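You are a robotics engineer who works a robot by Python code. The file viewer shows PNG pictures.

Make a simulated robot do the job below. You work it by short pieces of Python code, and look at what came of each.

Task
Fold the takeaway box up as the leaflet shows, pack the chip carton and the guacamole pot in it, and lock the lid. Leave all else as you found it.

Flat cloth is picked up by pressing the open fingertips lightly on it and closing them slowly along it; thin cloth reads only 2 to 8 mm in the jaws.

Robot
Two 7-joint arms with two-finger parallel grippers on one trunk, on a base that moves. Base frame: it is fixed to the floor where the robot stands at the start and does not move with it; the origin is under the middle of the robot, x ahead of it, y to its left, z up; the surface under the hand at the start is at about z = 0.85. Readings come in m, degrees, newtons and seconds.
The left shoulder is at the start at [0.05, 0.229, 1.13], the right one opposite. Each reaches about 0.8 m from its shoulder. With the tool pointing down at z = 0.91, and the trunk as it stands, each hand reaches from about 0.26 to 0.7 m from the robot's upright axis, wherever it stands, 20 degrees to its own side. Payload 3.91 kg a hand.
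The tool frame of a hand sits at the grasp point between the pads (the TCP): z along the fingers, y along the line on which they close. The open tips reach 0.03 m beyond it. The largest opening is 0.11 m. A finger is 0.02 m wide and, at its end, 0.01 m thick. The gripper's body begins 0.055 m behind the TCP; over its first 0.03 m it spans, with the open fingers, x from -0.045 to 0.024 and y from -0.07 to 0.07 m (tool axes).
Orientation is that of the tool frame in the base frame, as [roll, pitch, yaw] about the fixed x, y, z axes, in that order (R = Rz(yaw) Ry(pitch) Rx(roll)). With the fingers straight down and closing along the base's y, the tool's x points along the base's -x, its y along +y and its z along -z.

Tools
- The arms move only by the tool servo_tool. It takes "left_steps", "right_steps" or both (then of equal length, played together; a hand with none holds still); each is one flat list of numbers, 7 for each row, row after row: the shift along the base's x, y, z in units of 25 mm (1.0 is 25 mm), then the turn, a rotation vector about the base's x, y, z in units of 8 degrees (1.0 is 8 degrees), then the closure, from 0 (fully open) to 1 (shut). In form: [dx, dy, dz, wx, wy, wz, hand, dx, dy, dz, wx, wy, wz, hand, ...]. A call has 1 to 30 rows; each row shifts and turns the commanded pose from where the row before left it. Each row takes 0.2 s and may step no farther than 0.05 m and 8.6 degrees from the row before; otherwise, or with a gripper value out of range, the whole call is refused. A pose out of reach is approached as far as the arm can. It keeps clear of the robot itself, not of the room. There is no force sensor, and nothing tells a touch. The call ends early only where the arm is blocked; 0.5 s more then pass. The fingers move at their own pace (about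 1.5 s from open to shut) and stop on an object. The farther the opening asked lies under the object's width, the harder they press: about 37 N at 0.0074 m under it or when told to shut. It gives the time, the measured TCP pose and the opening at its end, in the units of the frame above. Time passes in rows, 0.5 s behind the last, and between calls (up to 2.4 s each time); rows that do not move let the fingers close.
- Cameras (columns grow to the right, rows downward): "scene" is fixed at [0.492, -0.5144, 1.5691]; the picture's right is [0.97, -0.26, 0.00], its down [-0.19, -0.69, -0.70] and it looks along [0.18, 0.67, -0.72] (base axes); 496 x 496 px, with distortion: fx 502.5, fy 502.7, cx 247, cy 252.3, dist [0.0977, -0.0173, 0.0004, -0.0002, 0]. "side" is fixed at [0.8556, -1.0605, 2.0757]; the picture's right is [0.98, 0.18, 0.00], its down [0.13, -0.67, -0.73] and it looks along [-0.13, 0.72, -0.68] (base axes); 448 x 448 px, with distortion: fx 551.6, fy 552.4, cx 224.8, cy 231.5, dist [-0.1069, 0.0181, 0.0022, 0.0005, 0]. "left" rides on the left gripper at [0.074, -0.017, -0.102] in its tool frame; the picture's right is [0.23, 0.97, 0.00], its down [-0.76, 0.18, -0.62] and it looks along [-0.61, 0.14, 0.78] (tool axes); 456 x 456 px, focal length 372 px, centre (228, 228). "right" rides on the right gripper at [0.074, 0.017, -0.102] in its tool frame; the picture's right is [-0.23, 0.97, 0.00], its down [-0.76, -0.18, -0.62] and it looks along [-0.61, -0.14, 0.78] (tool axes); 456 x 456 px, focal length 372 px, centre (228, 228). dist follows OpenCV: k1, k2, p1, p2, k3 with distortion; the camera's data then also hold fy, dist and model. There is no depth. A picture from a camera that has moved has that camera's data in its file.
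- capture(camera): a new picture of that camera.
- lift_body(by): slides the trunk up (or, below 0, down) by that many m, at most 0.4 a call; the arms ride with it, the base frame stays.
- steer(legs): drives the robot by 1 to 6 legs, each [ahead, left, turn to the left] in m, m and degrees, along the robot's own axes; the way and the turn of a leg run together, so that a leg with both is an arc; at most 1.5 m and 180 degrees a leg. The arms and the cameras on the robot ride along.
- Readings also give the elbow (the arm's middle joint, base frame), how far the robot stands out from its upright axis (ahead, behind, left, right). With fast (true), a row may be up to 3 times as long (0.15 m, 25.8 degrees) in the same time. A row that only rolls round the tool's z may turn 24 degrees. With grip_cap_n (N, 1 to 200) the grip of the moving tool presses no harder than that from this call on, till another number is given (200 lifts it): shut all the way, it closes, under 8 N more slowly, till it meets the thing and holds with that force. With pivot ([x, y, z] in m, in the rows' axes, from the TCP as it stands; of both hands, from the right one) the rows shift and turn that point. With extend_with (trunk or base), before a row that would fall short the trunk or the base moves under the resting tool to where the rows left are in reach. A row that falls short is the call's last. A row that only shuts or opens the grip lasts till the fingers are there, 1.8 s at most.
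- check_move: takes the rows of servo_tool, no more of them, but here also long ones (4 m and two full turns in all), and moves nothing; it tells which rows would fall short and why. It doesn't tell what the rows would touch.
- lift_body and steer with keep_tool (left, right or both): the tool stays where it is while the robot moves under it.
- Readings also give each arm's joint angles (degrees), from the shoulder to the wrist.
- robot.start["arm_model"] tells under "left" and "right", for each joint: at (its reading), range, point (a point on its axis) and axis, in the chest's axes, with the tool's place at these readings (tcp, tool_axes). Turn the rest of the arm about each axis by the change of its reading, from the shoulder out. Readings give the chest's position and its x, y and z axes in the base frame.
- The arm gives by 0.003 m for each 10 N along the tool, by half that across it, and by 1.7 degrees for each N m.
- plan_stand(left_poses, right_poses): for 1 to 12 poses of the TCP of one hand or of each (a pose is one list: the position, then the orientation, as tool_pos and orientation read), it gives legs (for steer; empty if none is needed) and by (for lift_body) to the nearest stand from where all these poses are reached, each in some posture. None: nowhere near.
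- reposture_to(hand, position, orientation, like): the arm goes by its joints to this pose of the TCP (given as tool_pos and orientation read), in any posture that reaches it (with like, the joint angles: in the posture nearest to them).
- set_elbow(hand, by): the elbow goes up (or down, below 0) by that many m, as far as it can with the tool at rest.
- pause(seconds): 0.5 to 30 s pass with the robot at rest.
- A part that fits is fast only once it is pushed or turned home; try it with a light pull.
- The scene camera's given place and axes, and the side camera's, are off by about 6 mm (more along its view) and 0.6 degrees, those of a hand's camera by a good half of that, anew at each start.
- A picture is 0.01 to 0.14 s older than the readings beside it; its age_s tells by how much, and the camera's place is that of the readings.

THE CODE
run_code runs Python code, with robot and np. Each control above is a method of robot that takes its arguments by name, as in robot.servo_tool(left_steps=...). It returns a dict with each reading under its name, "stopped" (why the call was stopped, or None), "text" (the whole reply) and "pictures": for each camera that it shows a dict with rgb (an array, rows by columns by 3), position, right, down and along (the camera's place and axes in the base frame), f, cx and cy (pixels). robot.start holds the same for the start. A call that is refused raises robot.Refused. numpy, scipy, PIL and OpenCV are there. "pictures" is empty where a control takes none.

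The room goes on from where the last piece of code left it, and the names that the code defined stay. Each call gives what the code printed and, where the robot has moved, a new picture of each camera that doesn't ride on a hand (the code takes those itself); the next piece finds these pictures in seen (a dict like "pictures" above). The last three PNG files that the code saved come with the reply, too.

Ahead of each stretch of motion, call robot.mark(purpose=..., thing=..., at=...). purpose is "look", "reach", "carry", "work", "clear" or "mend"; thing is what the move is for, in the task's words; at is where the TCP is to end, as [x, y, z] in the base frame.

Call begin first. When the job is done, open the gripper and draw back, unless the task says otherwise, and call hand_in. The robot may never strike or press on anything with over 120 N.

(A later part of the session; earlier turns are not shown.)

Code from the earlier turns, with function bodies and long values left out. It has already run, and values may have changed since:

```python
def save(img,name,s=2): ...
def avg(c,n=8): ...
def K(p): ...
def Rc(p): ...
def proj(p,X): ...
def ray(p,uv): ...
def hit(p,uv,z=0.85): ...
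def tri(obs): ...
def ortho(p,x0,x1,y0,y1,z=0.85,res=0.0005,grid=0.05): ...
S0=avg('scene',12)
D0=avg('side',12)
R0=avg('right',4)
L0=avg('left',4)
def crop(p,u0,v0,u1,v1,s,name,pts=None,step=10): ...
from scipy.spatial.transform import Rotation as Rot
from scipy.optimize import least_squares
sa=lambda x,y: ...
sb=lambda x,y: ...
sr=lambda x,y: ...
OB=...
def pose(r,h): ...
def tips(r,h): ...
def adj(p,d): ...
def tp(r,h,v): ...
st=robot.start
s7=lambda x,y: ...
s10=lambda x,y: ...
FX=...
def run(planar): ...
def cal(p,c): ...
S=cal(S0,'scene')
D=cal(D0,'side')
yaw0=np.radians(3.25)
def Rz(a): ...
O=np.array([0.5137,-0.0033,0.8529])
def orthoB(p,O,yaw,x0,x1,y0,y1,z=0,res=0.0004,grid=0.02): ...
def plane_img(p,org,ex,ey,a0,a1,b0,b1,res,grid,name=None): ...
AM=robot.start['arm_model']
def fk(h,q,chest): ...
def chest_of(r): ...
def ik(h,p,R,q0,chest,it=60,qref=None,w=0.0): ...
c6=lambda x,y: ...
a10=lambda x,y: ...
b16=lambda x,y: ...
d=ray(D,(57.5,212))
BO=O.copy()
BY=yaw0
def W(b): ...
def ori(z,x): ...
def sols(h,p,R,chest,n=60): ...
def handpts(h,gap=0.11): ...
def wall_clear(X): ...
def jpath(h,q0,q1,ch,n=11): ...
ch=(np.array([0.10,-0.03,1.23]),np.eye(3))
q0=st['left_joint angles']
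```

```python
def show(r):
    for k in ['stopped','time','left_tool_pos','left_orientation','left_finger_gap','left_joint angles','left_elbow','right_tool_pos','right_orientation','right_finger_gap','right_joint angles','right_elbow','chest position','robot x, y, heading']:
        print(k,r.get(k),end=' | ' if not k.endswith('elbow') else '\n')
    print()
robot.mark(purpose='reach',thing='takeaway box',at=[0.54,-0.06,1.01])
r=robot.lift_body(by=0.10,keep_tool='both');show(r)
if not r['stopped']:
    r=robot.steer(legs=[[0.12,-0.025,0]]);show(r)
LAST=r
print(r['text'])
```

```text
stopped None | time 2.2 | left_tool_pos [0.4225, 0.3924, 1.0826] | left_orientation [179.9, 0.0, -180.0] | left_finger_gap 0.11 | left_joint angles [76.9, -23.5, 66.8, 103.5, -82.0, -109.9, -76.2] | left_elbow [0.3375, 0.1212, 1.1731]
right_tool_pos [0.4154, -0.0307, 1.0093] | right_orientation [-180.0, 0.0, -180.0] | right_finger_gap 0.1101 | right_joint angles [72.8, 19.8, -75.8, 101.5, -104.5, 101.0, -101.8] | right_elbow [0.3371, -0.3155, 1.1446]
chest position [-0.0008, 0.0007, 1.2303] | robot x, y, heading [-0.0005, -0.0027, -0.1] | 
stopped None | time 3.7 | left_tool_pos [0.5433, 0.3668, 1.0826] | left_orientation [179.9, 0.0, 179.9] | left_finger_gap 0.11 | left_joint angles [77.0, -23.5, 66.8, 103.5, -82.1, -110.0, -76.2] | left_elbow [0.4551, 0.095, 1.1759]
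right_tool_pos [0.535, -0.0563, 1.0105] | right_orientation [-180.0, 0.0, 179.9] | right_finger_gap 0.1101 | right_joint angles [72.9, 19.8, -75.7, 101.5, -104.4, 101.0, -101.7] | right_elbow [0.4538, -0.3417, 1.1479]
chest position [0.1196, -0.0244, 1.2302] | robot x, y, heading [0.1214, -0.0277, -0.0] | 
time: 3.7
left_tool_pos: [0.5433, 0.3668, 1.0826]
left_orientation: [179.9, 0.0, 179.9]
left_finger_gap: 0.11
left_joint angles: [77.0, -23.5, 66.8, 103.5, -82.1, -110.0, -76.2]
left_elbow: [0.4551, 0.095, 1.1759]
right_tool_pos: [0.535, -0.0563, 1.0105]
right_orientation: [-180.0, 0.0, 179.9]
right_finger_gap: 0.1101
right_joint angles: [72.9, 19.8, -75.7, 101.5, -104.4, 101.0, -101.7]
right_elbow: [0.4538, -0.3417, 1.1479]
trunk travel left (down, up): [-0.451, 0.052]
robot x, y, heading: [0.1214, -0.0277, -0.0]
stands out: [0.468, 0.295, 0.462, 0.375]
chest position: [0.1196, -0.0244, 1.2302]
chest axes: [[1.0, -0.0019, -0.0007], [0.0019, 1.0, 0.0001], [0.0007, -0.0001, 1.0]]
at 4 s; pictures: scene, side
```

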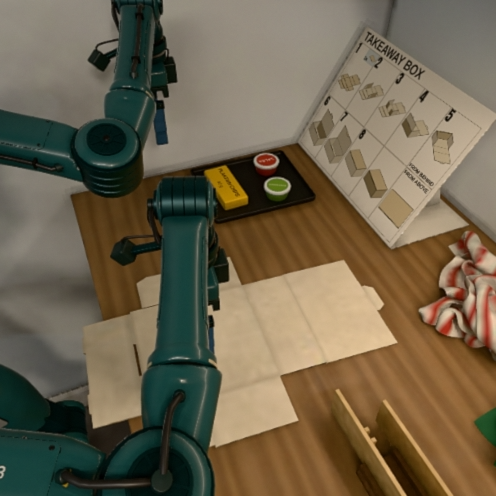

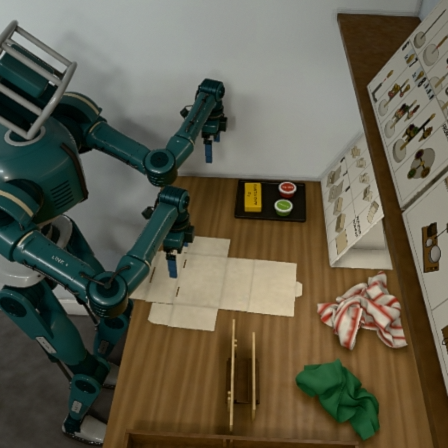

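```python
HP=[]  # hand-camera pictures with their readings
def snap(c,n=2):
    p=avg(c,n);return p
L1=snap('left');R1=snap('right');S1=avg('scene',6);D1=avg('side',6);RD1=LAST
save(L1['rgb'],'l.png');save(R1['rgb'],'r.png')
CMD={h:[*pose(LAST,h),0.0] for h in('left','right')}
def seg(a,b,n):
    dr=Rot.from_matrix(b[1]@a[1].T).as_rotvec()
    return [[a[0]+(b[0]-a[0])*s,Rot.from_rotvec(dr*s).as_matrix()@a[1],a[2]+(b[2]-a[2])*s] for s in np.arange(1,n+1)/n]
def nrows(a,b,v=0.035,w=7.5):
    return int(max(1,np.ceil(np.linalg.norm(b[0]-a[0])/v),np.ceil(np.degrees(Rot.from_matrix(b[1]@a[1].T).magnitude())/w)))
def rows(start,path):
    o=[];a=start
    for b in path:
        o+=list((b[0]-a[0])/0.025)+list(np.degrees(Rot.from_matrix(b[1]@a[1].T).as_rotvec())/8)+[float(np.clip(b[2],0,1))];a=b
    return [float(v) for v in o]
def chk(L=None,R=None):
    kw={}
    if L and R:
        n=max(len(L),len(R));L=L+[L[-1]]*(n-len(L));R=R+[R[-1]]*(n-len(R))
    if L: kw['left_steps']=rows(CMD['left'],L)
    if R: kw['right_steps']=rows(CMD['right'],R)
    r=robot.check_move(**kw);print(r['text']);return r
def sim(h,path,q=None,ch=None,every=1,quiet=False):
    q=LAST[h+'_joint angles'] if q is None else q;ch=ch or chest_of(LAST)
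    for i,b in enumerate(path):
        q,e,el=ik(h,b[0],b[1],q,ch)
        if not quiet and (i%every==0 or i==len(path)-1): print('  ',i,q.round(),'e%.3f'%e,el.round(2),'wall %.2f'%(wall_clear(el)-.06))
    return q
a=CMD['left'];DN=ori((0,0,-1),(-1,0,0))
for name,b in (('down',[a[0]+[0,0,-.12],a[1],0]),('target',[W((66,131,90)),DN,0])):
    print(name);p=seg(a,b,nrows(a,b));chk(L=p);sim('left',p)
```

```text
down
left hand would fall short: row 3 (row 3: the arm would meet the robot's body; short by 0.009 m and 0.0 degrees; another posture of the arm reaches the last pose; with extend_with the robot looks for a place from which the rows are in reach)
   0 [  71.  -23.   65.  104.  -76. -111.  -75.] e0.000 [0.45 0.1  1.14] wall 0.33
   1 [  66.  -23.   65.  104.  -71. -109.  -73.] e0.000 [0.44 0.1  1.12] wall 0.33
   2 [  62.  -23.   65.  103.  -67. -108.  -71.] e0.000 [0.43 0.1  1.1 ] wall 0.33
   3 [  58.  -23.   65.  102.  -63. -105.  -69.] e0.000 [0.42 0.1  1.08] wall 0.33
target
left hand would fall short: row 1, 2, 3, 4, 5, 6, 7, 8 (row 1: joint 2, 6 at its end (1 is at the shoulder); short by 0.016 m and 0.0 degrees; another posture of the arm reaches the last pose; with extend_with the robot looks for a place from which the rows are in reach)
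   0 [  74.  -23.   67.  100.  -79. -110.  -72.] e0.033 [0.45 0.1  1.16] wall 0.34
   1 [  71.  -23.   65.   97.  -74. -110.  -67.] e0.060 [0.45 0.1  1.14] wall 0.33
   2 [  65.  -23.   61.   93.  -68. -110.  -60.] e0.079 [0.44 0.1  1.12] wall 0.33
   3 [  48.  -23.   42.   95.  -50. -110.  -44.] e0.107 [0.39 0.1  1.05] wall 0.33
   4 [  33.  -23.   26.  101.  -38. -110.  -30.] e0.117 [0.34 0.09 1.  ] wall 0.33
   5 [  27.  -23.   18.  102.  -33. -110.  -22.] e0.108 [0.32 0.09 0.98] wall 0.33
   6 [  24.  -23.   12.  101.  -30. -110.  -14.] e0.094 [0.3  0.09 0.98] wall 0.33
   7 [  22.  -23.    7.   98.  -27. -110.   -8.] e0.078 [0.3  0.09 0.97] wall 0.33
at 4 s; pictures: scene, side, l.png, r.png
```

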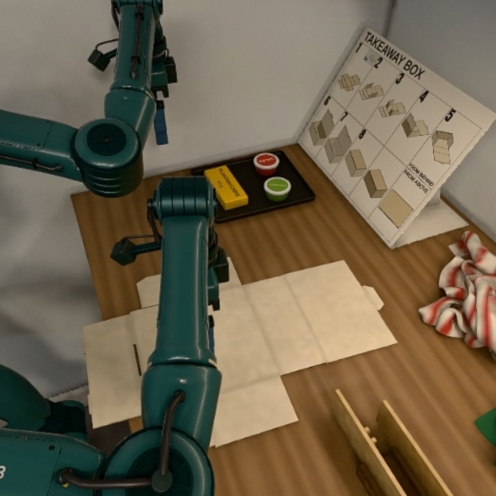

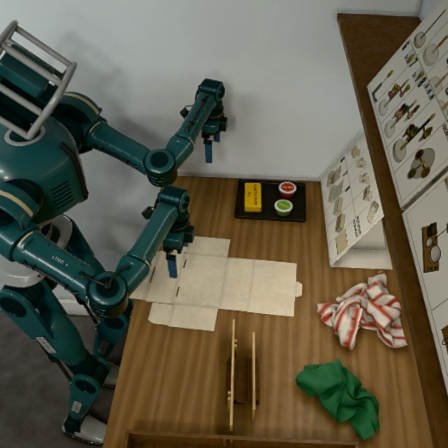

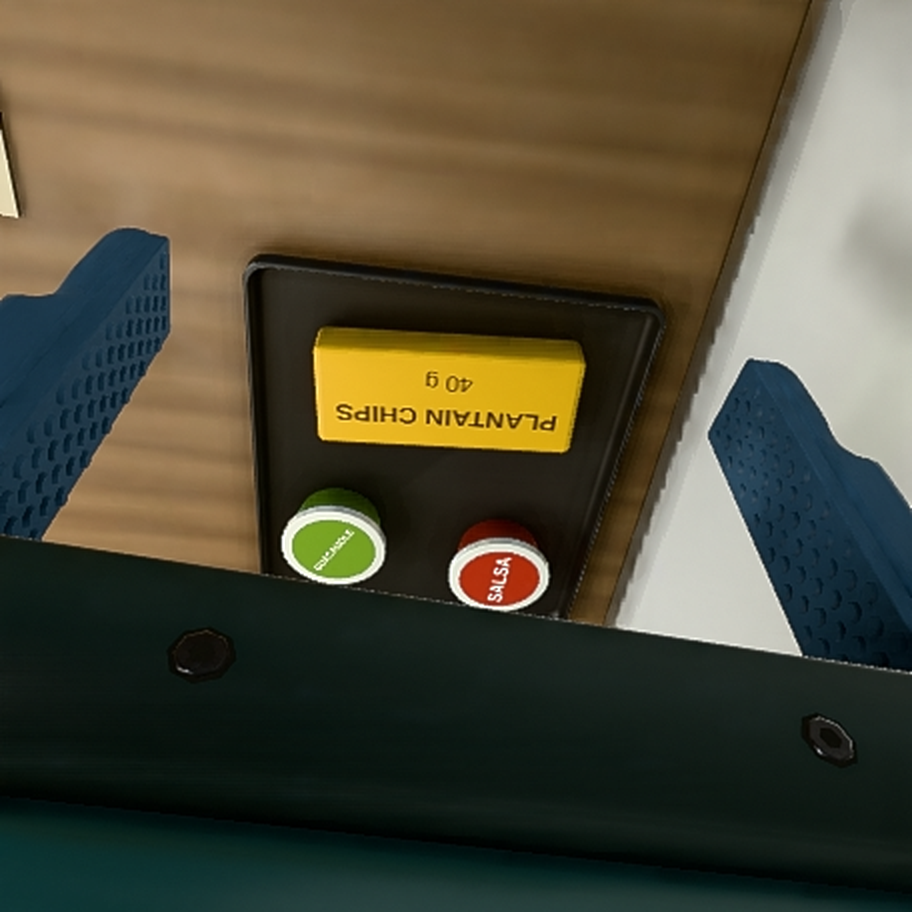

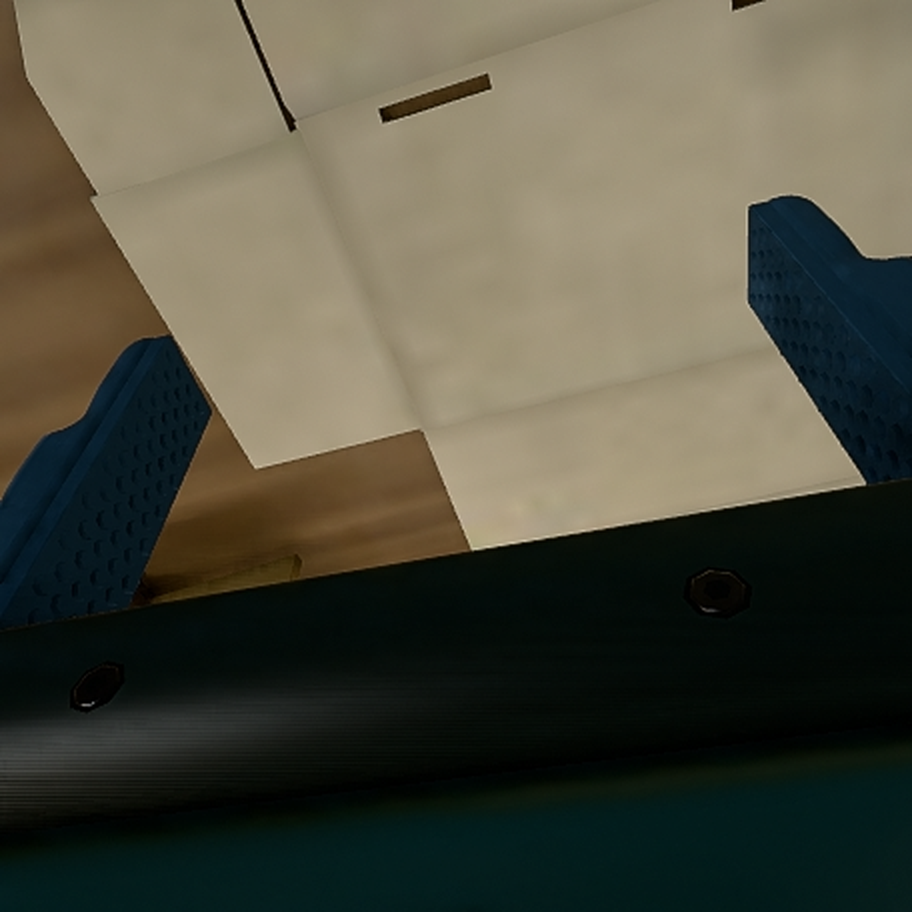

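```python
ch=chest_of(LAST);q0=np.array(LAST['left_joint angles'])
def dev(h,q0,q1,ch):
    p0=fk(h,q0,ch)[0];p1=fk(h,q1,ch)[0];u=(p1-p0)/np.linalg.norm(p1-p0);dm=0;wm=9;zm=9;em=9
    for s in np.linspace(0,1,21):
        q=(1-s)*q0+s*q1;p,R,pts,_=fk(h,q,ch);H=handpts(h)@R.T+p
        t=np.clip((p-p0)@u,0,np.linalg.norm(p1-p0));dm=max(dm,np.linalg.norm(p-p0-t*u));wm=min(wm,wall_clear(H),wall_clear(pts[3:])-.06);zm=min(zm,H[:,2].min());em=min(em,pts[3][2])
    return round(dm,3),round(wm,3),round(zm,3),round(em,3)
for b in ((66,131,110),(66,150,130)):
  for cxv in ((-1,0,0),(1,0,0)):
    R=ori((0,0,-1),cxv);print(b,cxv)
    for q3 in (-20,-30,-40,-50,-60,-75,-90):
        g=np.array([40,20,q3,95,-q3,-100,45 if cxv[0]<0 else -135],float)
        f=lambda z:(lambda o:np.r_[o[0]-W(b),.3*Rot.from_matrix(R@o[1].T).as_rotvec()])(fk('left',np.insert(z,2,q3),ch))
        s=least_squares(f,np.delete(g,2));q=np.insert(s.x,2,q3)
        print(q.round(),fk('left',q,ch)[2][3].round(2),dev('left',q0,q,ch))
```

```text
(66, 131, 110) (-1, 0, 0)
[  32.    8.  -20.  102.   21. -128.   31.] [0.35 0.24 0.98] (np.float64(0.133), np.float64(0.06), np.float64(0.931), np.float64(0.979))
[  37.   17.  -30.  102.   37. -123.   42.] [0.36 0.29 1.  ] (np.float64(0.175), np.float64(0.052), np.float64(0.931), np.float64(1.001))
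[  42.   25.  -40.  102.   49. -117.   51.] [0.38 0.32 1.03] (np.float64(0.22), np.float64(0.044), np.float64(0.931), np.float64(1.029))
[  49.   31.  -50.  102.   57. -110.   56.] [0.39 0.35 1.06] (np.float64(0.264), np.float64(0.038), np.float64(0.931), np.float64(1.06))
[  56.   35.  -60.  102.   64. -103.   60.] [0.4  0.37 1.09] (np.float64(0.308), np.float64(0.034), np.float64(0.931), np.float64(1.091))
[ 67.  39. -75. 102.  73. -94.  64.] [0.41 0.38 1.14] (np.float64(0.374), np.float64(0.032), np.float64(0.931), np.float64(1.137))
[ 79.  40. -90. 102.  80. -85.  66.] [0.42 0.39 1.18] (np.float64(0.436), np.float64(0.032), np.float64(0.931), np.float64(1.172))
(66, 131, 110) (1, 0, 0)
[  32.    8.  -20.  102.   21. -128. -149.] [0.35 0.24 0.98] (np.float64(0.133), np.float64(0.057), np.float64(0.931), np.float64(0.979))
[  37.   17.  -30.  102.   37. -123. -138.] [0.36 0.29 1.  ] (np.float64(0.175), np.float64(0.051), np.float64(0.931), np.float64(1.001))
[  42.   25.  -40.  102.   49. -117. -129.] [0.38 0.32 1.03] (np.float64(0.22), np.float64(0.045), np.float64(0.931), np.float64(1.029))
[  49.   31.  -50.  102.   57. -110. -124.] [0.39 0.35 1.06] (np.float64(0.264), np.float64(0.041), np.float64(0.931), np.float64(1.06))
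[  56.   35.  -60.  102.   64. -103. -120.] [0.4  0.37 1.09] (np.float64(0.308), np.float64(0.037), np.float64(0.931), np.float64(1.091))
[  67.   39.  -75.  102.   73.  -94. -116.] [0.41 0.38 1.14] (np.float64(0.374), np.float64(0.034), np.float64(0.931), np.float64(1.137))
[  79.   40.  -90.  102.   80.  -85. -114.] [0.42 0.39 1.18] (np.float64(0.436), np.float64(0.035), np.float64(0.931), np.float64(1.172))
(66, 150, 130) (-1, 0, 0)
[  35.   12.  -20.  104.   27. -131.   33.] [0.36 0.26 0.99] (np.float64(0.138), np.float64(0.056), np.float64(0.951), np.float64(0.989))
[  39.   21.  -30.  104.   43. -124.   44.] [0.37 0.31 1.01] (np.float64(0.182), np.float64(0.047), np.float64(0.951), np.float64(1.014))
[  45.   29.  -40.  104.   54. -117.   51.] [0.38 0.34 1.04] (np.float64(0.227), np.float64(0.04), np.float64(0.951), np.float64(1.044))
[  52.   34.  -50.  104.   62. -110.   56.] [0.39 0.37 1.08] (np.float64(0.271), np.float64(0.033), np.float64(0.951), np.float64(1.076))
[  59.   38.  -60.  104.   68. -104.   59.] [0.39 0.38 1.11] (np.float64(0.315), np.float64(0.029), np.float64(0.951), np.float64(1.107))
[ 70.  42. -75. 104.  76. -95.  62.] [0.4  0.4  1.15] (np.float64(0.379), np.float64(0.028), np.float64(0.951), np.float64(1.152))
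[ 82.  43. -90. 104.  83. -86.  64.] [0.41 0.4  1.2 ] (np.float64(0.439), np.float64(0.029), np.float64(0.951), np.float64(1.172))
(66, 150, 130) (1, 0, 0)
[  35.   12.  -20.  104.   27. -131. -147.] [0.36 0.26 0.99] (np.float64(0.138), np.float64(0.055), np.float64(0.951), np.float64(0.989))
[  39.   21.  -30.  104.   43. -124. -136.] [0.37 0.31 1.01] (np.float64(0.182), np.float64(0.047), np.float64(0.951), np.float64(1.014))
[  45.   29.  -40.  104.   54. -117. -129.] [0.38 0.34 1.04] (np.float64(0.227), np.float64(0.041), np.float64(0.951), np.float64(1.044))
[  52.   34.  -50.  104.   62. -110. -124.] [0.39 0.37 1.08] (np.float64(0.271), np.float64(0.037), np.float64(0.951), np.float64(1.076))
[  59.   38.  -60.  104.   68. -104. -121.] [0.39 0.38 1.11] (np.float64(0.315), np.float64(0.033), np.float64(0.951), np.float64(1.107))
[  70.   42.  -75.  104.   76.  -95. -118.] [0.4  0.4  1.15] (np.float64(0.379), np.float64(0.03), np.float64(0.951), np.float64(1.152))
[  82.   43.  -90.  104.   83.  -86. -116.] [0.41 0.4  1.2 ] (np.float64(0.439), np.float64(0.03), np.float64(0.951), np.float64(1.172))
at 4 s; pictures: none, as the robot has not moved
```

```python
for b in ((66,131,100),(90,131,110),(66,160,100)):
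  for tilt in (10,20,30):
    t=np.radians(tilt);R=ori((np.sin(t),0,-np.cos(t)),(1,0,0))
    for q3 in (-25,-32,-40):
        g=np.array([40,20,q3,95,-q3,-100,-135],float)
        f=lambda z:(lambda o:np.r_[o[0]-W(b),.3*Rot.from_matrix(R@o[1].T).as_rotvec()])(fk('left',np.insert(z,2,q3),ch))
        s=least_squares(f,np.delete(g,2));q=np.insert(s.x,2,q3)
        print(b,tilt,q.round(),fk('left',q,ch)[2][3].round(2),np.array(dev('left',q0,q,ch)))
```

```text
(66, 131, 100) 10 [  28.   13.  -25.  109.   22. -119. -145.] [0.33 0.27 0.97] [0.14  0.048 0.92  0.972]
(66, 131, 100) 10 [  32.   20.  -32.  109.   31. -115. -137.] [0.34 0.3  0.99] [0.172 0.043 0.92  0.99 ]
(66, 131, 100) 10 [  37.   27.  -40.  109.   39. -111. -130.] [0.35 0.33 1.01] [0.209 0.035 0.92  1.015]
(66, 131, 100) 20 [  23.   14.  -25.  115.   13. -112. -147.] [0.3  0.27 0.96] [0.128 0.041 0.92  0.958]
(66, 131, 100) 20 [  27.   21.  -32.  115.   22. -109. -138.] [0.32 0.31 0.98] [0.161 0.031 0.92  0.977]
(66, 131, 100) 20 [  33.   28.  -40.  115.   30. -106. -129.] [0.33 0.34 1.  ] [0.198 0.023 0.92  1.003]
(66, 131, 100) 30 [  17.   13.  -25.  121.    5. -104. -148.] [0.27 0.27 0.94] [0.115 0.029 0.92  0.945]
(66, 131, 100) 30 [  21.   22.  -32.  121.   12. -102. -139.] [0.29 0.31 0.96] [0.147 0.018 0.92  0.964]
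(66, 131, 100) 30 [  27.   29.  -40.  121.   19. -100. -130.] [0.31 0.34 0.99] [0.185 0.01  0.92  0.99 ]
(90, 131, 110) 10 [  33.   13.  -25.  104.   23. -118. -146.] [0.35 0.26 0.98] [0.153 0.05  0.93  0.984]
(90, 131, 110) 10 [  36.   19.  -32.  104.   32. -115. -139.] [0.36 0.3  1.  ] [0.184 0.045 0.93  1.002]
(90, 131, 110) 10 [  41.   25.  -40.  104.   40. -110. -132.] [0.37 0.33 1.03] [0.22  0.04  0.93  1.025]
(90, 131, 110) 20 [  27.   13.  -25.  111.   15. -112. -147.] [0.33 0.27 0.97] [0.142 0.044 0.93  0.969]
(90, 131, 110) 20 [  31.   20.  -32.  111.   24. -109. -139.] [0.34 0.3  0.99] [0.174 0.035 0.93  0.988]
(90, 131, 110) 20 [  37.   27.  -40.  111.   32. -105. -131.] [0.35 0.33 1.01] [0.212 0.027 0.93  1.013]
(90, 131, 110) 30 [  22.   14.  -25.  116.    7. -104. -148.] [0.3  0.27 0.95] [0.131 0.032 0.93  0.955]
(90, 131, 110) 30 [  26.   21.  -32.  116.   14. -102. -139.] [0.31 0.31 0.97] [0.163 0.022 0.93  0.974]
(90, 131, 110) 30 [  32.   28.  -40.  116.   21.  -99. -131.] [0.33 0.34 1.  ] [0.201 0.014 0.93  1.   ]
(66, 160, 100) 10 [  28.   20.  -25.  110.   28. -117. -144.] [0.33 0.3  0.98] [0.144 0.04  0.92  0.98 ]
(66, 160, 100) 10 [  32.   27.  -32.  110.   36. -113. -136.] [0.34 0.33 1.  ] [0.175 0.032 0.92  1.001]
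(66, 160, 100) 10 [  37.   33.  -40.  110.   44. -108. -130.] [0.35 0.36 1.03] [0.211 0.025 0.92  1.027]
(66, 160, 100) 20 [  23.   21.  -25.  117.   21. -110. -144.] [0.3  0.31 0.97] [0.134 0.027 0.92  0.969]
(66, 160, 100) 20 [  27.   28.  -32.  117.   28. -106. -136.] [0.31 0.34 0.99] [0.165 0.018 0.92  0.991]
(66, 160, 100) 20 [  33.   35.  -40.  117.   35. -102. -129.] [0.33 0.37 1.02] [0.203 0.01  0.92  1.018]
(66, 160, 100) 30 [  17.   22.  -25.  122.   13. -101. -145.] [0.27 0.31 0.96] [0.122 0.013 0.92  0.958]
(66, 160, 100) 30 [  22.   29.  -32.  122.   19.  -99. -136.] [0.29 0.35 0.98] [0.156 0.003 0.92  0.981]
(66, 160, 100) 30 [  28.   36.  -40.  122.   24.  -96. -128.] [0.3  0.38 1.01] [ 0.196 -0.005  0.92   1.008]
at 4 s; pictures: none, as the robot has not moved
```

```python
def go(L=None,R=None,**kw):
    global LAST
    if L and R:
        n=max(len(L),len(R));L=L+[L[-1]]*(n-len(L));R=R+[R[-1]]*(n-len(R))
    n=len(L or R)
    for i in range(0,n,30):
        a=dict(kw)
        if L: a['left_steps']=rows(CMD['left'],L[i:i+30])
        if R: a['right_steps']=rows(CMD['right'],R[i:i+30])
        r=robot.servo_tool(**a);LAST=r
        if r['stopped']:
            print('STOPPED',r['stopped']);print(r['text'])
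            for h,pth in(('left',L),('right',R)):
                if pth: CMD[h]=[*pose(r,h),pth[min(i+29,n-1)][2]]
            return False
        if L: CMD['left']=list(L[i:i+30][-1])
        if R: CMD['right']=list(R[i:i+30][-1])
    rep();return True
def B(X): return Rz(BY).T@(np.array(X)-BO)*1000
def rep():
    r=LAST
    for h in('left','right'):
        p,R=pose(r,h)
        print(h[0].upper(),'box',B(p).round(1),'err',(Rz(BY).T@(p-CMD[h][0])*1000).round(1),np.degrees(Rot.from_matrix(R@CMD[h][1].T).as_rotvec()).round(1),'gap',r[h+'_finger_gap'],'q',np.round(r[h+'_joint angles']),'el',np.round(r[h+'_elbow'],2))
    print('t',r['time'],'chest',r['chest position'])
def path(h,*wps,v=0.03,w=7.5,start=None):
    a=start or CMD[h];o=[]
    for b in wps:
        n=b[3] if len(b)>3 else nrows(a,b,v,w)
        o+=seg(a,list(b[:3]),n);a=o[-1]
    return o
def roll_out(sg,deg,cx):  # tool down, outer finger lower by deg; sg=+1 left side, -1 right side
    t=np.radians(deg);return ori((0,-sg*np.sin(t),-np.cos(t)),(cx,0,0))
pR=path('right',[W((66,-132,55)),roll_out(-1,0,-1),0])
chk(R=pR)
robot.mark(purpose='reach',thing='takeaway box base',at=list(pR[-1][0]))
go(R=pR)
b=(90,125,110);t=np.radians(15);R=ori((np.sin(t),0,-np.cos(t)),(1,0,0));q3=-30
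g=np.array([40,20,q3,95,-q3,-100,-135],float)
f=lambda z:(lambda o:np.r_[o[0]-W(b),.3*Rot.from_matrix(R@o[1].T).as_rotvec()])(fk('left',np.insert(z,2,q3),ch))
q=np.insert(least_squares(f,np.delete(g,2)).x,2,q3);print(q.round(),dev('left',q0,q,ch))
robot.mark(purpose='reach',thing='left side wall of the box',at=list(W(b)))
try:
    r=robot.reposture_to(hand='left',position=[float(v) for v in W(b)],orientation=[float(v) for v in Rot.from_matrix(R).as_euler('xyz',degrees=True)],like=[float(v) for v in q])
    LAST=r;print(r['stopped']);CMD['left']=[W(b),R,0.0];rep()
except robot.Refused as e: print('refused',e)
```

```text
every row is in reach
L box [ 50.5 367.7 231.8] err [-0.  -0.1  0.4] [0. 0. 0.] gap 0.11 q [  77.  -24.   67.  104.  -82. -110.  -76.] el [0.45 0.1  1.17]
R box [  64.1 -132.    54.7] err [-1.9 -0.  -0.3] [-0.1  0.2  0.2] gap 0.1101 q [  66.   28.  -81.   91. -111.   88. -122.] el [ 0.43 -0.39  1.12]
t 5.2 chest [0.1195, -0.0244, 1.2302]
[  33.   17.  -30.  107.   24. -113. -141.] (np.float64(0.169), np.float64(0.045), np.float64(0.93), np.float64(0.988))
None
L box [ 90.6 124.8 109.2] err [ 0.6 -0.2 -0.8] [ 0.  -0.1  0. ] gap 0.11 q [  34.   19.  -32.  107.   26. -112. -139.] el [0.35 0.29 0.99]
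R box [  64.4 -132.4   55. ] err [-1.6 -0.4  0. ] [-0.   0.1  0.1] gap 0.1101 q [  66.   28.  -81.   91. -111.   88. -122.] el [ 0.43 -0.39  1.12]
t 8.6 chest [0.1196, -0.0244, 1.2301]
at 9 s; pictures: scene, side
```

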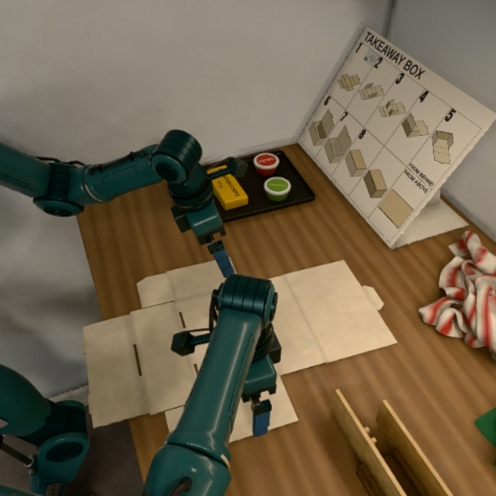

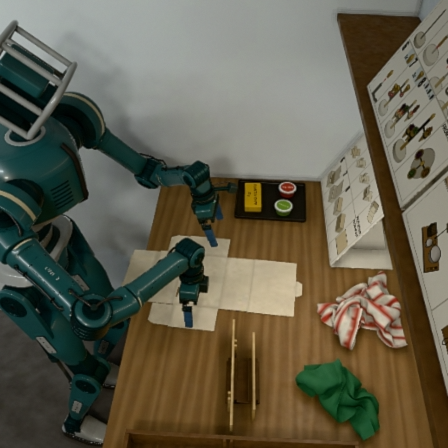

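```python
L2=snap('left');R2=snap('right');RD2=LAST
robot.mark(purpose='reach',thing='left side wall of the box',at=list(W((66,132,50))))
r=robot.set_elbow(hand='left',by=0.12);LAST=r;print(r['stopped']);rep()
pL=path('left',[W((66,132,50)),roll_out(1,1.5,1),0],w=5)
c=chk(L=pL)
if 'every row' in c['text']: go(L=pL)
L3=snap('left');RD3=LAST
save(L2['rgb'],'l2.png');save(L3['rgb'],'l3.png');save(R2['rgb'],'r.png')
```

```text
None
L box [ 90.2 125.  109.6] err [ 0.2 -0.  -0.4] [ 0.1 -0.1  0.1] gap 0.11 q [  60.   38.  -69.  107.   54.  -91. -115.] el [0.4  0.38 1.11]
R box [  64.3 -132.3   54.9] err [-1.7 -0.3 -0.1] [-0.1  0.1  0.2] gap 0.1101 q [  66.   28.  -81.   91. -111.   87. -122.] el [ 0.42 -0.39  1.12]
t 10.2 chest [0.1203, -0.0257, 1.2321]
every row is in reach
L box [ 65.2 131.4  47.8] err [-0.8 -0.6 -2.2] [-0.1 -0.1 -0.1] gap 0.11 q [  55.   37.  -70.   98.   64.  -90. -121.] el [0.39 0.38 1.09]
R box [  64.3 -132.3   55. ] err [-1.7 -0.3  0. ] [-0.1  0.1  0.2] gap 0.1101 q [  66.   28.  -81.   91. -111.   87. -122.] el [ 0.42 -0.39  1.12]
t 11.4 chest [0.1203, -0.0258, 1.2321]
at 11 s; pictures: scene, side, l2.png, l3.png, r.png
```

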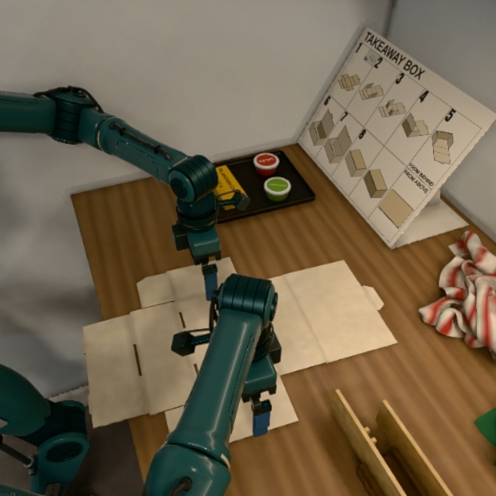

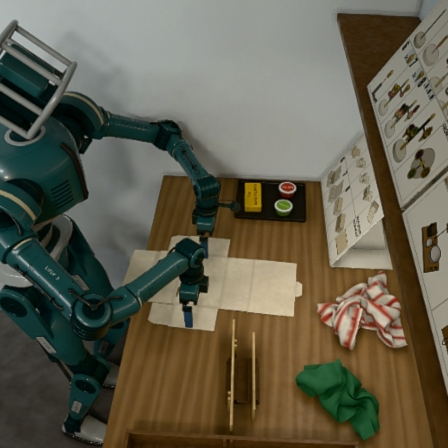

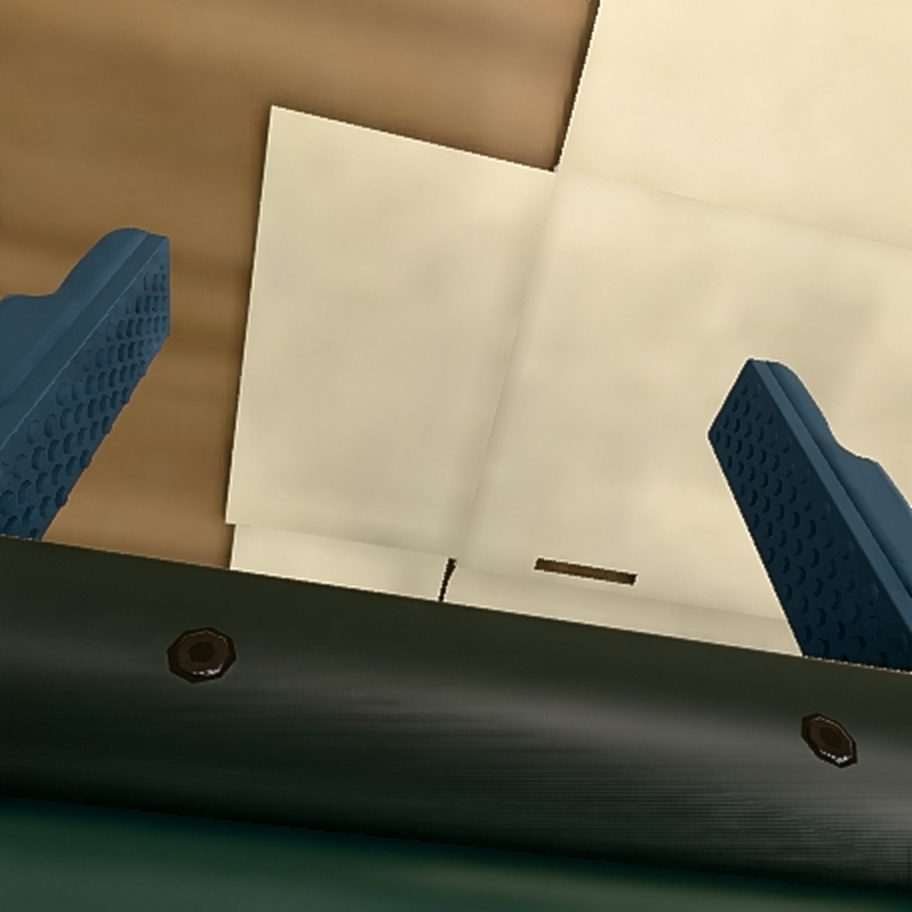

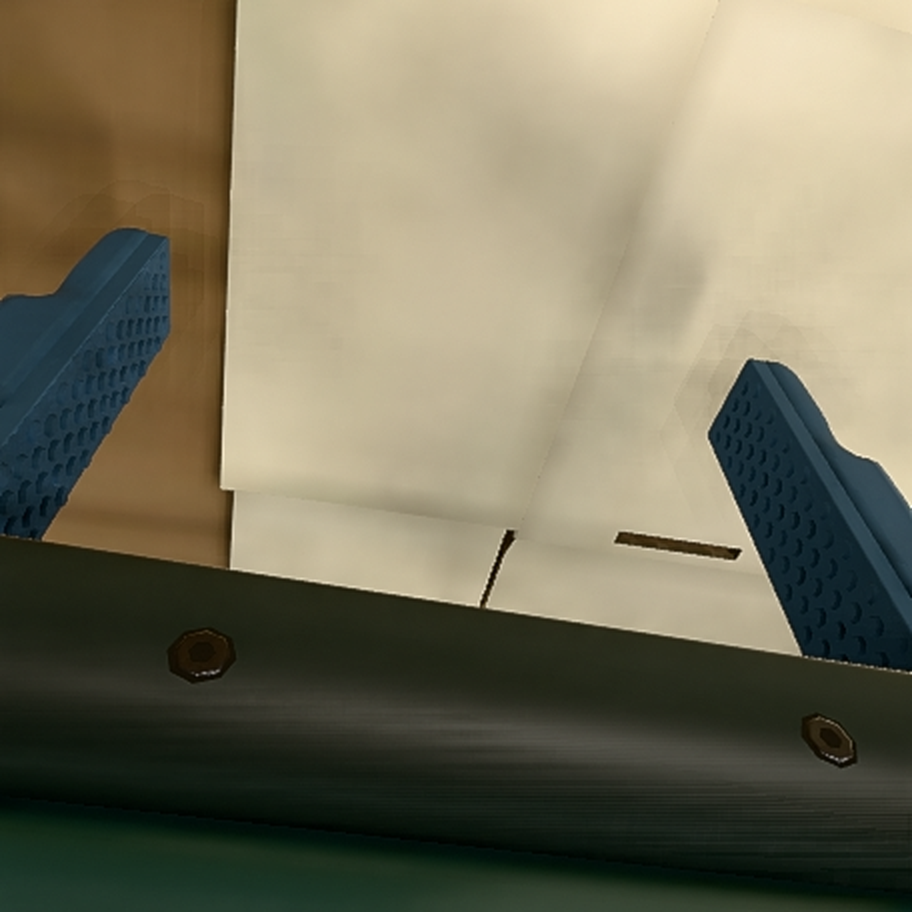

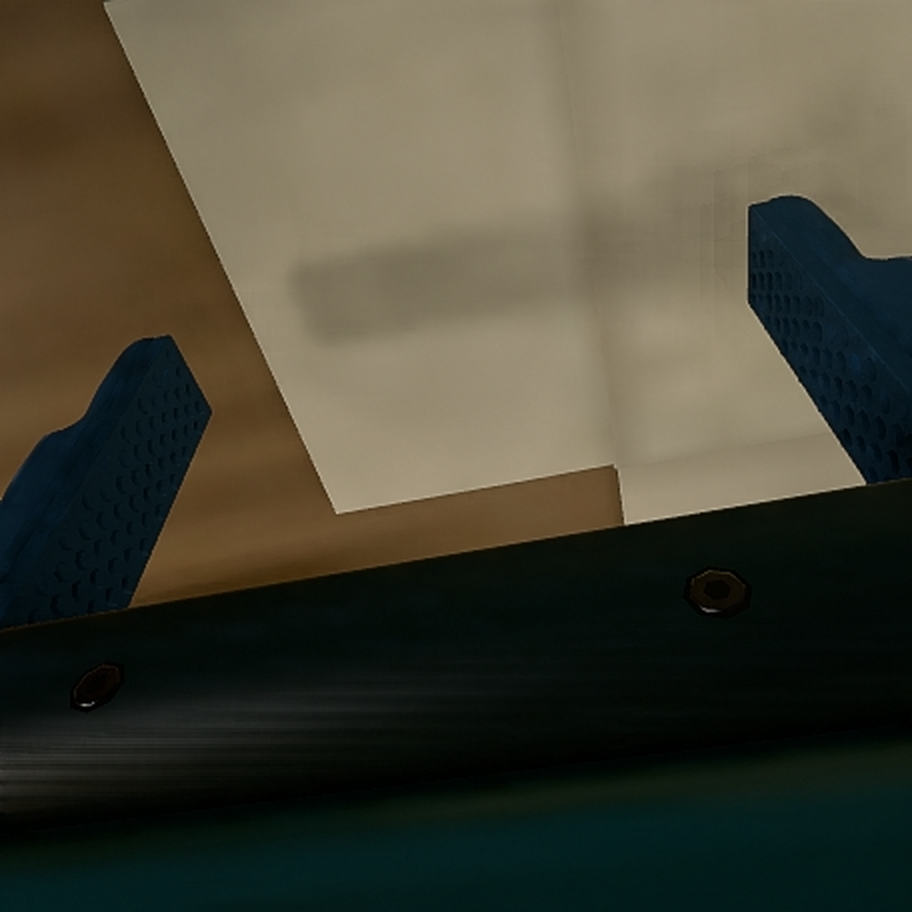

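```python
VIEW={'s':('scene',S0),'d':('side',D0),'r':('right',R0),'r1':('right',R1),'r2':('right',R2),'l0':('left',L0),'l1':('left',L1),'l2':('left',L2),'l3':('left',L3)}
def add(v,**k):
    for n,uv in k.items(): OB.setdefault(n.replace('p','+').replace('m','-') if n[0]=='S' else n,{})[v]=sr(*uv)
add('l2',A1=(272,105),A2=(554,171),A10=(226,522),SLp=(536,565),SLm=(635,579))
add('l3',A10=(220,488),SLp=(617,538),SLm=(739,554))
add('l1',A1=(19,217),C4=(314,346),C1=(585,362),C2=(571,451),C3=(319,440),G=(334,551),Q=(499,579))
add('l0',C4=(246,519),C1=(474,530))
add('r1',SRp=(489,81),SRm=(381,116),A7=(91,198),A6=(255,469),A5=(421,430))
add('r2',A6=(337,514),A5=(613,465),A7=(103,3))
for n,a,b in [('C1',(191,303),(236,173)),('C2',(412,250),(492,175)),('C3',(632,563),(502,560)),('C4',(403,630),(236,560)),('G',(924,450),(858,527)),('Q',(815,202),(920,242))]:
    OB[n]['s']=a10(*a);OB[n]['d']=b16(*b)
names=list(OB);cams=['scene','side','right','left'];hv=[v for v in VIEW if v[0] in 'rl']
FX2=[f for f in FX if f[0] in 'sd']
def camsof(x):
    C={}
    for v,(c,p) in VIEW.items():
        d=x[6*cams.index(c):6*cams.index(c)+6].copy()
        if v in hv: d=d+x[25+6*hv.index(v):31+6*hv.index(v)]
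        C[v]=adj(p,d)
    return C
n0=25+6*len(hv)
def res(x):
    C=camsof(x);X=x[n0:].reshape(-1,3);o=[]
    for i,n in enumerate(names):
        for c,uv in OB[n].items(): o+=list((proj(C[c],X[i])-uv)/((0.4 if c in 'sd' else .7)*(2 if n[0] in 'CGQ' else 1)))
        if n[0] not in 'CGQ': o.append((X[i,2]-x[24])/0.0002)
    for c,Xf,uv in FX2: o+=list((proj(C[c],Xf)-uv)/0.8)
    sg=np.array([.005,.005,.009,.009,.009,.009])
    o+=list(x[0:6]/sg)+list(x[6:12]/sg)+list(x[12:18]/sg/.6)+list(x[18:24]/sg/.6)
    o+=list(x[25:n0]/np.tile([.0005]*3+[.0012]*3,len(hv)))
    return np.array(o)
x0=np.r_[np.zeros(24),.852,np.zeros(6*len(hv)),np.ravel([hit(S,OB[n]['s'],0.88 if n[0] in 'CGQ' else .852) for n in names])]
s=least_squares(res,x0);x=s.x;cov=np.linalg.inv(s.jac.T@s.jac)
print('cost',s.cost,len(s.fun)-len(x),'z',x[24],cov[24,24]**.5);print(x[:24].reshape(4,6).round(4))
PT=dict(zip(names,x[n0:].reshape(-1,3)))
for i,n in enumerate(names):print(n,PT[n].round(4),B(PT[n]).round(1),(np.sqrt(np.diag(cov)[n0+3*i:n0+3*i+3])*1000).round(1))
CAL={c:x[6*i:6*i+6] for i,c in enumerate(cams)}
# where do the fingertips lie in the tool frame, seen by the fitted cameras?
for h,p,rd,uvs in(('left',L3,RD3,[(168,237),(170,335),(750,359),(708,434)]),('right',R2,RD2,[(172,337),(211,411),(749,207),(749,303)])):
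    pc=cal(p,h);t,R=pose(rd,h)
    for uv,xx in zip(uvs,(.01,-.01,.01,-.01)):
        o=R.T@(pc['position']-t);d=R.T@ray(pc,sr(*uv))
        print(h,((o+d*(.03-o[2])/d[2])*1000).round(1),((o+d*(xx-o[0])/d[0])*1000).round(1))
```

```text
cost 26.352040609774754 137 z 0.8536682365040855 0.0010403934080683891
[[-0.0032 -0.0064  0.0043 -0.013   0.0065  0.0045]
 [ 0.001   0.0014  0.0037  0.0025  0.0037  0.003 ]
 [ 0.0027  0.0041  0.0024  0.0053  0.     -0.0027]
 [-0.0012 -0.0008  0.0043 -0.0018  0.0048 -0.0032]]
A1 [0.6342 0.1841 0.8537] [130.9 180.2   2.5] [0.6 0.7 1. ]
A2 [0.6389 0.106  0.8536] [131.2 102.    2.4] [0.7 0.8 1.1]
A3 [0.8514 0.1178 0.8537] [344.  101.7   2.5] [1.2 1.4 1.1]
A4 [ 0.8627 -0.0867  0.8537] [ 343.7 -103.1    2.5] [1.3 1.2 1.1]
A5 [ 0.6513 -0.0986  0.8537] [ 132.  -102.9    2.5] [0.8 0.9 1.1]
A6 [ 0.6554 -0.1773  0.8537] [ 131.6 -181.7    2.5] [0.9 0.9 1.1]
A7 [ 0.5266 -0.1846  0.8536] [   2.6 -181.8    2.4] [0.8 0.9 1.1]
A8 [ 0.4406 -0.1113  0.8536] [ -79.1 -103.7    2.4] [0.8 0.9 1.1]
A9 [0.429  0.0947 0.8537] [-79.  102.6   2.5] [0.7 0.9 1.1]
SL+ [0.5158 0.0707 0.8537] [ 6.3 73.7  2.5] [0.6 0.8 1.1]
SL- [0.5182 0.0345 0.8537] [ 6.6 37.5  2.5] [0.6 0.8 1. ]
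SR+ [ 0.5225 -0.0414  0.8537] [  6.6 -38.6   2.5] [0.7 0.8 1.1]
SR- [ 0.5243 -0.0779  0.8537] [  6.3 -75.    2.5] [0.7 0.8 1.1]
T+ [0.4306 0.0231 0.8537] [-81.5  31.1   2.5] [0.7 0.9 1.1]
T- [ 0.434  -0.0402  0.8536] [-81.6 -32.4   2.4] [0.7 0.9 1.1]
ER [ 0.4632 -0.1119  0.8537] [ -56.6 -105.5    2.5] [0.8 0.9 1.1]
EL [0.4511 0.0975 0.8536] [-56.8 104.2   2.4] [0.7 0.9 1.1]
A10 [0.5063 0.1765 0.8537] [  2.8 179.9   2.5] [0.6 0.7 1.1]
C4 [0.6568 0.3217 0.878 ] [161.3 316.4  26.8] [1.3 1.1 1.9]
C1 [0.6357 0.4473 0.8797] [147.4 442.9  28.5] [1.4 1.6 2.2]
C2 [0.69   0.4578 0.8775] [202.1 450.4  26.3] [1.7 2.2 2.6]
C3 [0.7102 0.3299 0.8789] [215.1 321.5  27.7] [1.5 1.5 2.1]
G [0.7822 0.3468 0.8842] [287.9 334.3  33. ] [1.7 1.7 2.2]
Q [0.7848 0.4439 0.8841] [296.  431.1  32.9] [1.9 2.2 2.5]
left [  9.1 -57.3  30. ] [ 10.  -56.8  28.1]
left [-11.3 -57.2  30. ] [-10.  -56.6  27.9]
left [ 9.  56.3 30. ] [10.  55.1 27.9]
left [-10.4  56.2  30. ] [-10.   55.8  29.4]
right [  6.3 -56.3  30. ] [ 10.  -51.8  21.9]
right [-12.6 -56.5  30. ] [-10.  -54.1  25.7]
right [ 6.7 57.8 30. ] [10.  55.6 22.7]
right [-13.   57.9  30. ] [-10.   56.4  25. ]
at 11 s; pictures: none, as the robot has not moved
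```

```python
CMD['left'][0]=CMD['left'][0]+Rz(BY)@np.array([-.0005,-.0004,-.0015])
CMD['right'][0]=CMD['right'][0]+Rz(BY)@np.array([-.0016,-.0002,0])
pL=path('left',[W((66,131,37)),roll_out(1,1.5,1),0,2],[W((66,131,31)),roll_out(1,1.5,1),0,2])
pR=path('right',[W((66,-132,37)),roll_out(-1,0,-1),0,2],[W((66,-132,29.5)),roll_out(-1,0,-1),0,2])
robot.mark(purpose='reach',thing='left side wall of the box',at=list(pL[-1][0]))
go(L=pL,R=pR)
L4=snap('left');R4=snap('right');RD4=LAST
save(L4['rgb'],'l.png');save(R4['rgb'],'r.png');crop(L4,50,90,170,210,8,'lz.png')
```

```text
L box [ 67.  131.5  32.1] err [1.  0.5 1.1] [-0.1 -0.1 -0.1] gap 0.11 q [  54.   36.  -70.   96.   62.  -88. -122.] el [0.39 0.37 1.08]
R box [  68.3 -131.4   31.7] err [2.3 0.6 2.2] [ 0.2 -0.1  0.2] gap 0.1099 q [  64.   28.  -82.   88. -113.   84. -123.] el [ 0.42 -0.38  1.11]
t 12.6 chest [0.12, -0.0259, 1.2322]
at 13 s; pictures: scene, side, l.png, r.png, lz.png
```

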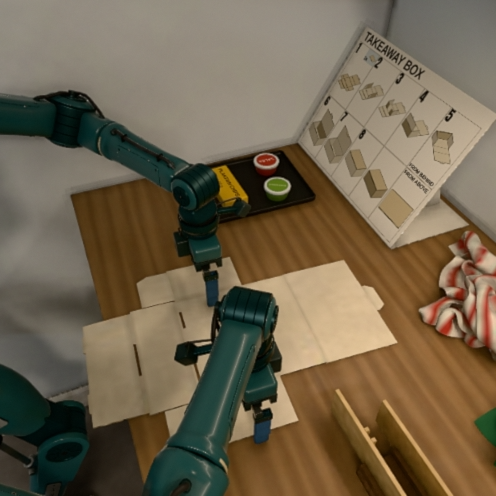

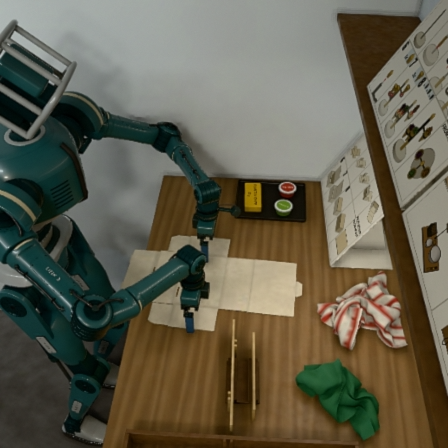

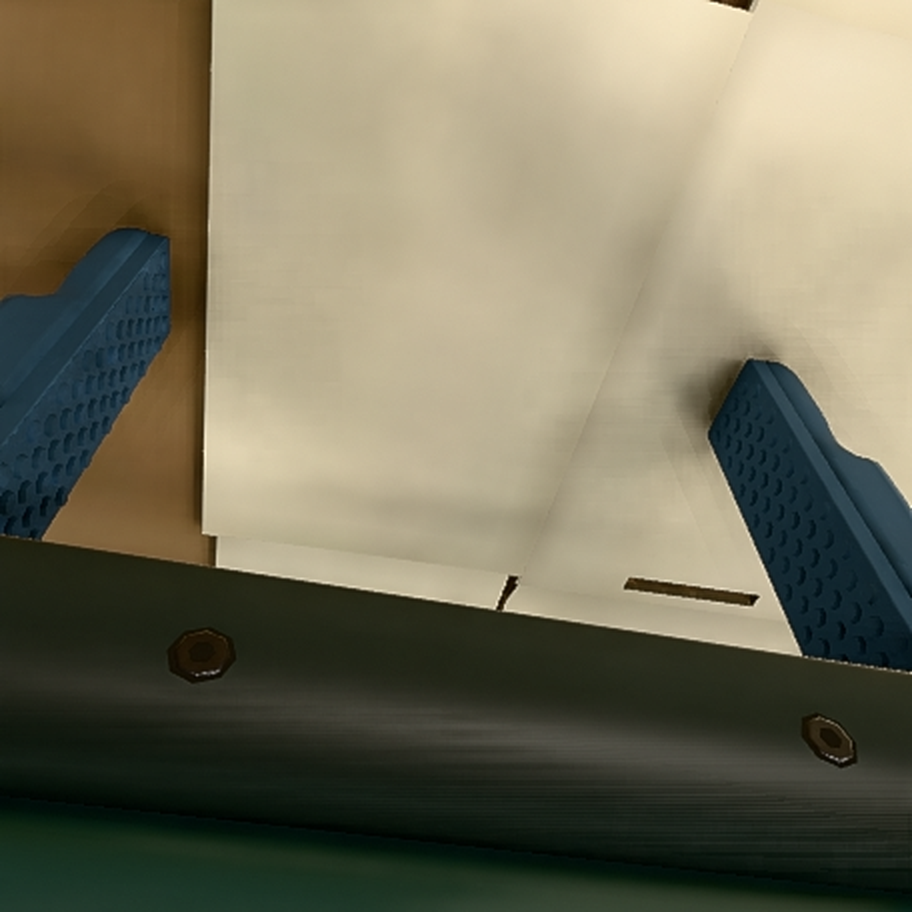

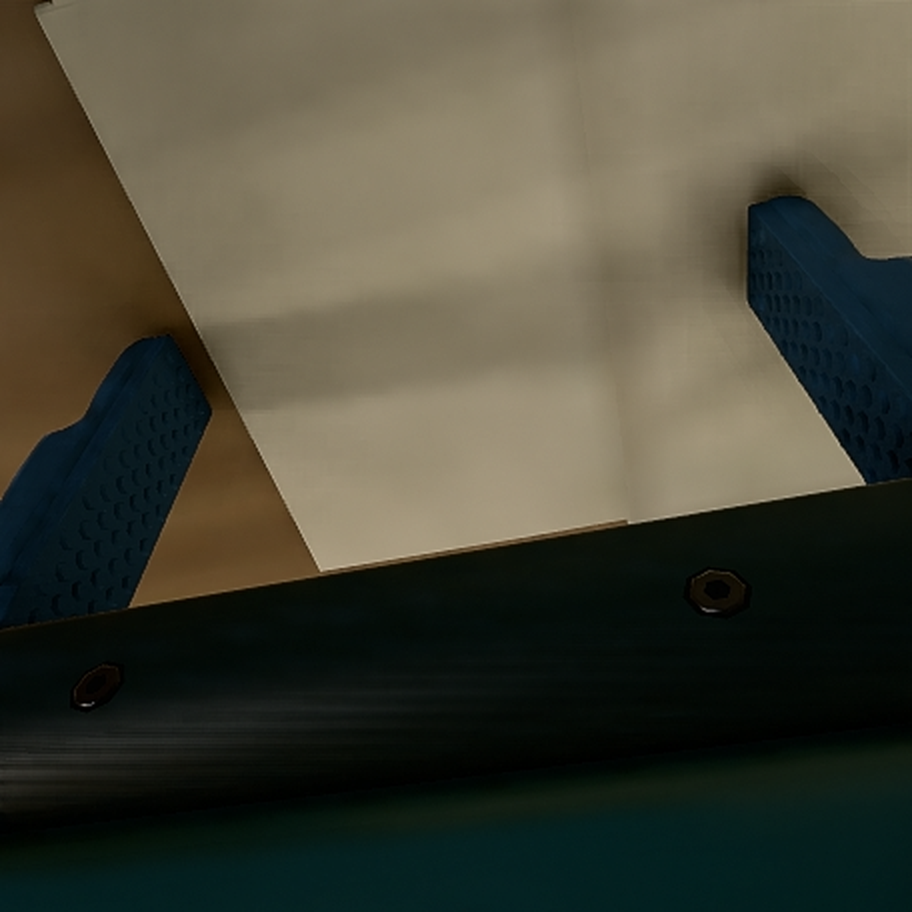

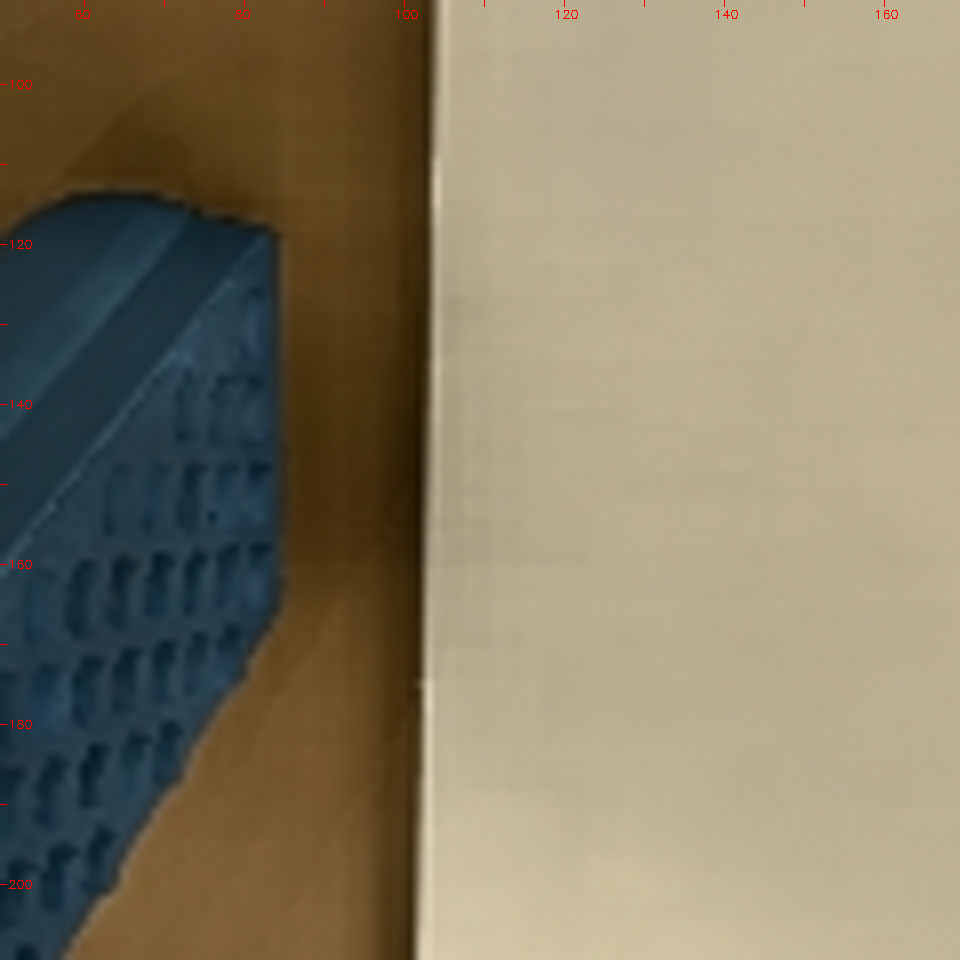

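```python
RL=roll_out(1,1.5,1)
pL=path('left',[W((66,129,30)),RL,0,1],[W((66,121.5,30)),RL,0,3])
pR=path('right',[W((66,-132,27)),roll_out(-1,0,-1),0,1])
robot.mark(purpose='work',thing='left side wall of the box',at=list(pL[-1][0]))
go(L=pL,R=pR)
L5=snap('left');R5=snap('right')
save(L5['rgb'],'l.png');save(R5['rgb'],'r.png');crop(L5,50,90,170,210,8,'lz.png')
```

```text
L box [ 66.6 125.4  31.5] err [0.6 3.9 1.5] [0.4 0.  0. ] gap 0.11 q [  54.   35.  -71.   95.   62.  -89. -121.] el [0.39 0.37 1.08]
R box [  68.5 -131.3   31.3] err [2.5 0.7 4.3] [0.6 0.  0.1] gap 0.1093 q [  64.   28.  -82.   88. -113.   84. -124.] el [ 0.42 -0.38  1.11]
t 13.6 chest [0.1187, -0.0247, 1.2324]
at 14 s; pictures: scene, side, l.png, r.png, lz.png
```

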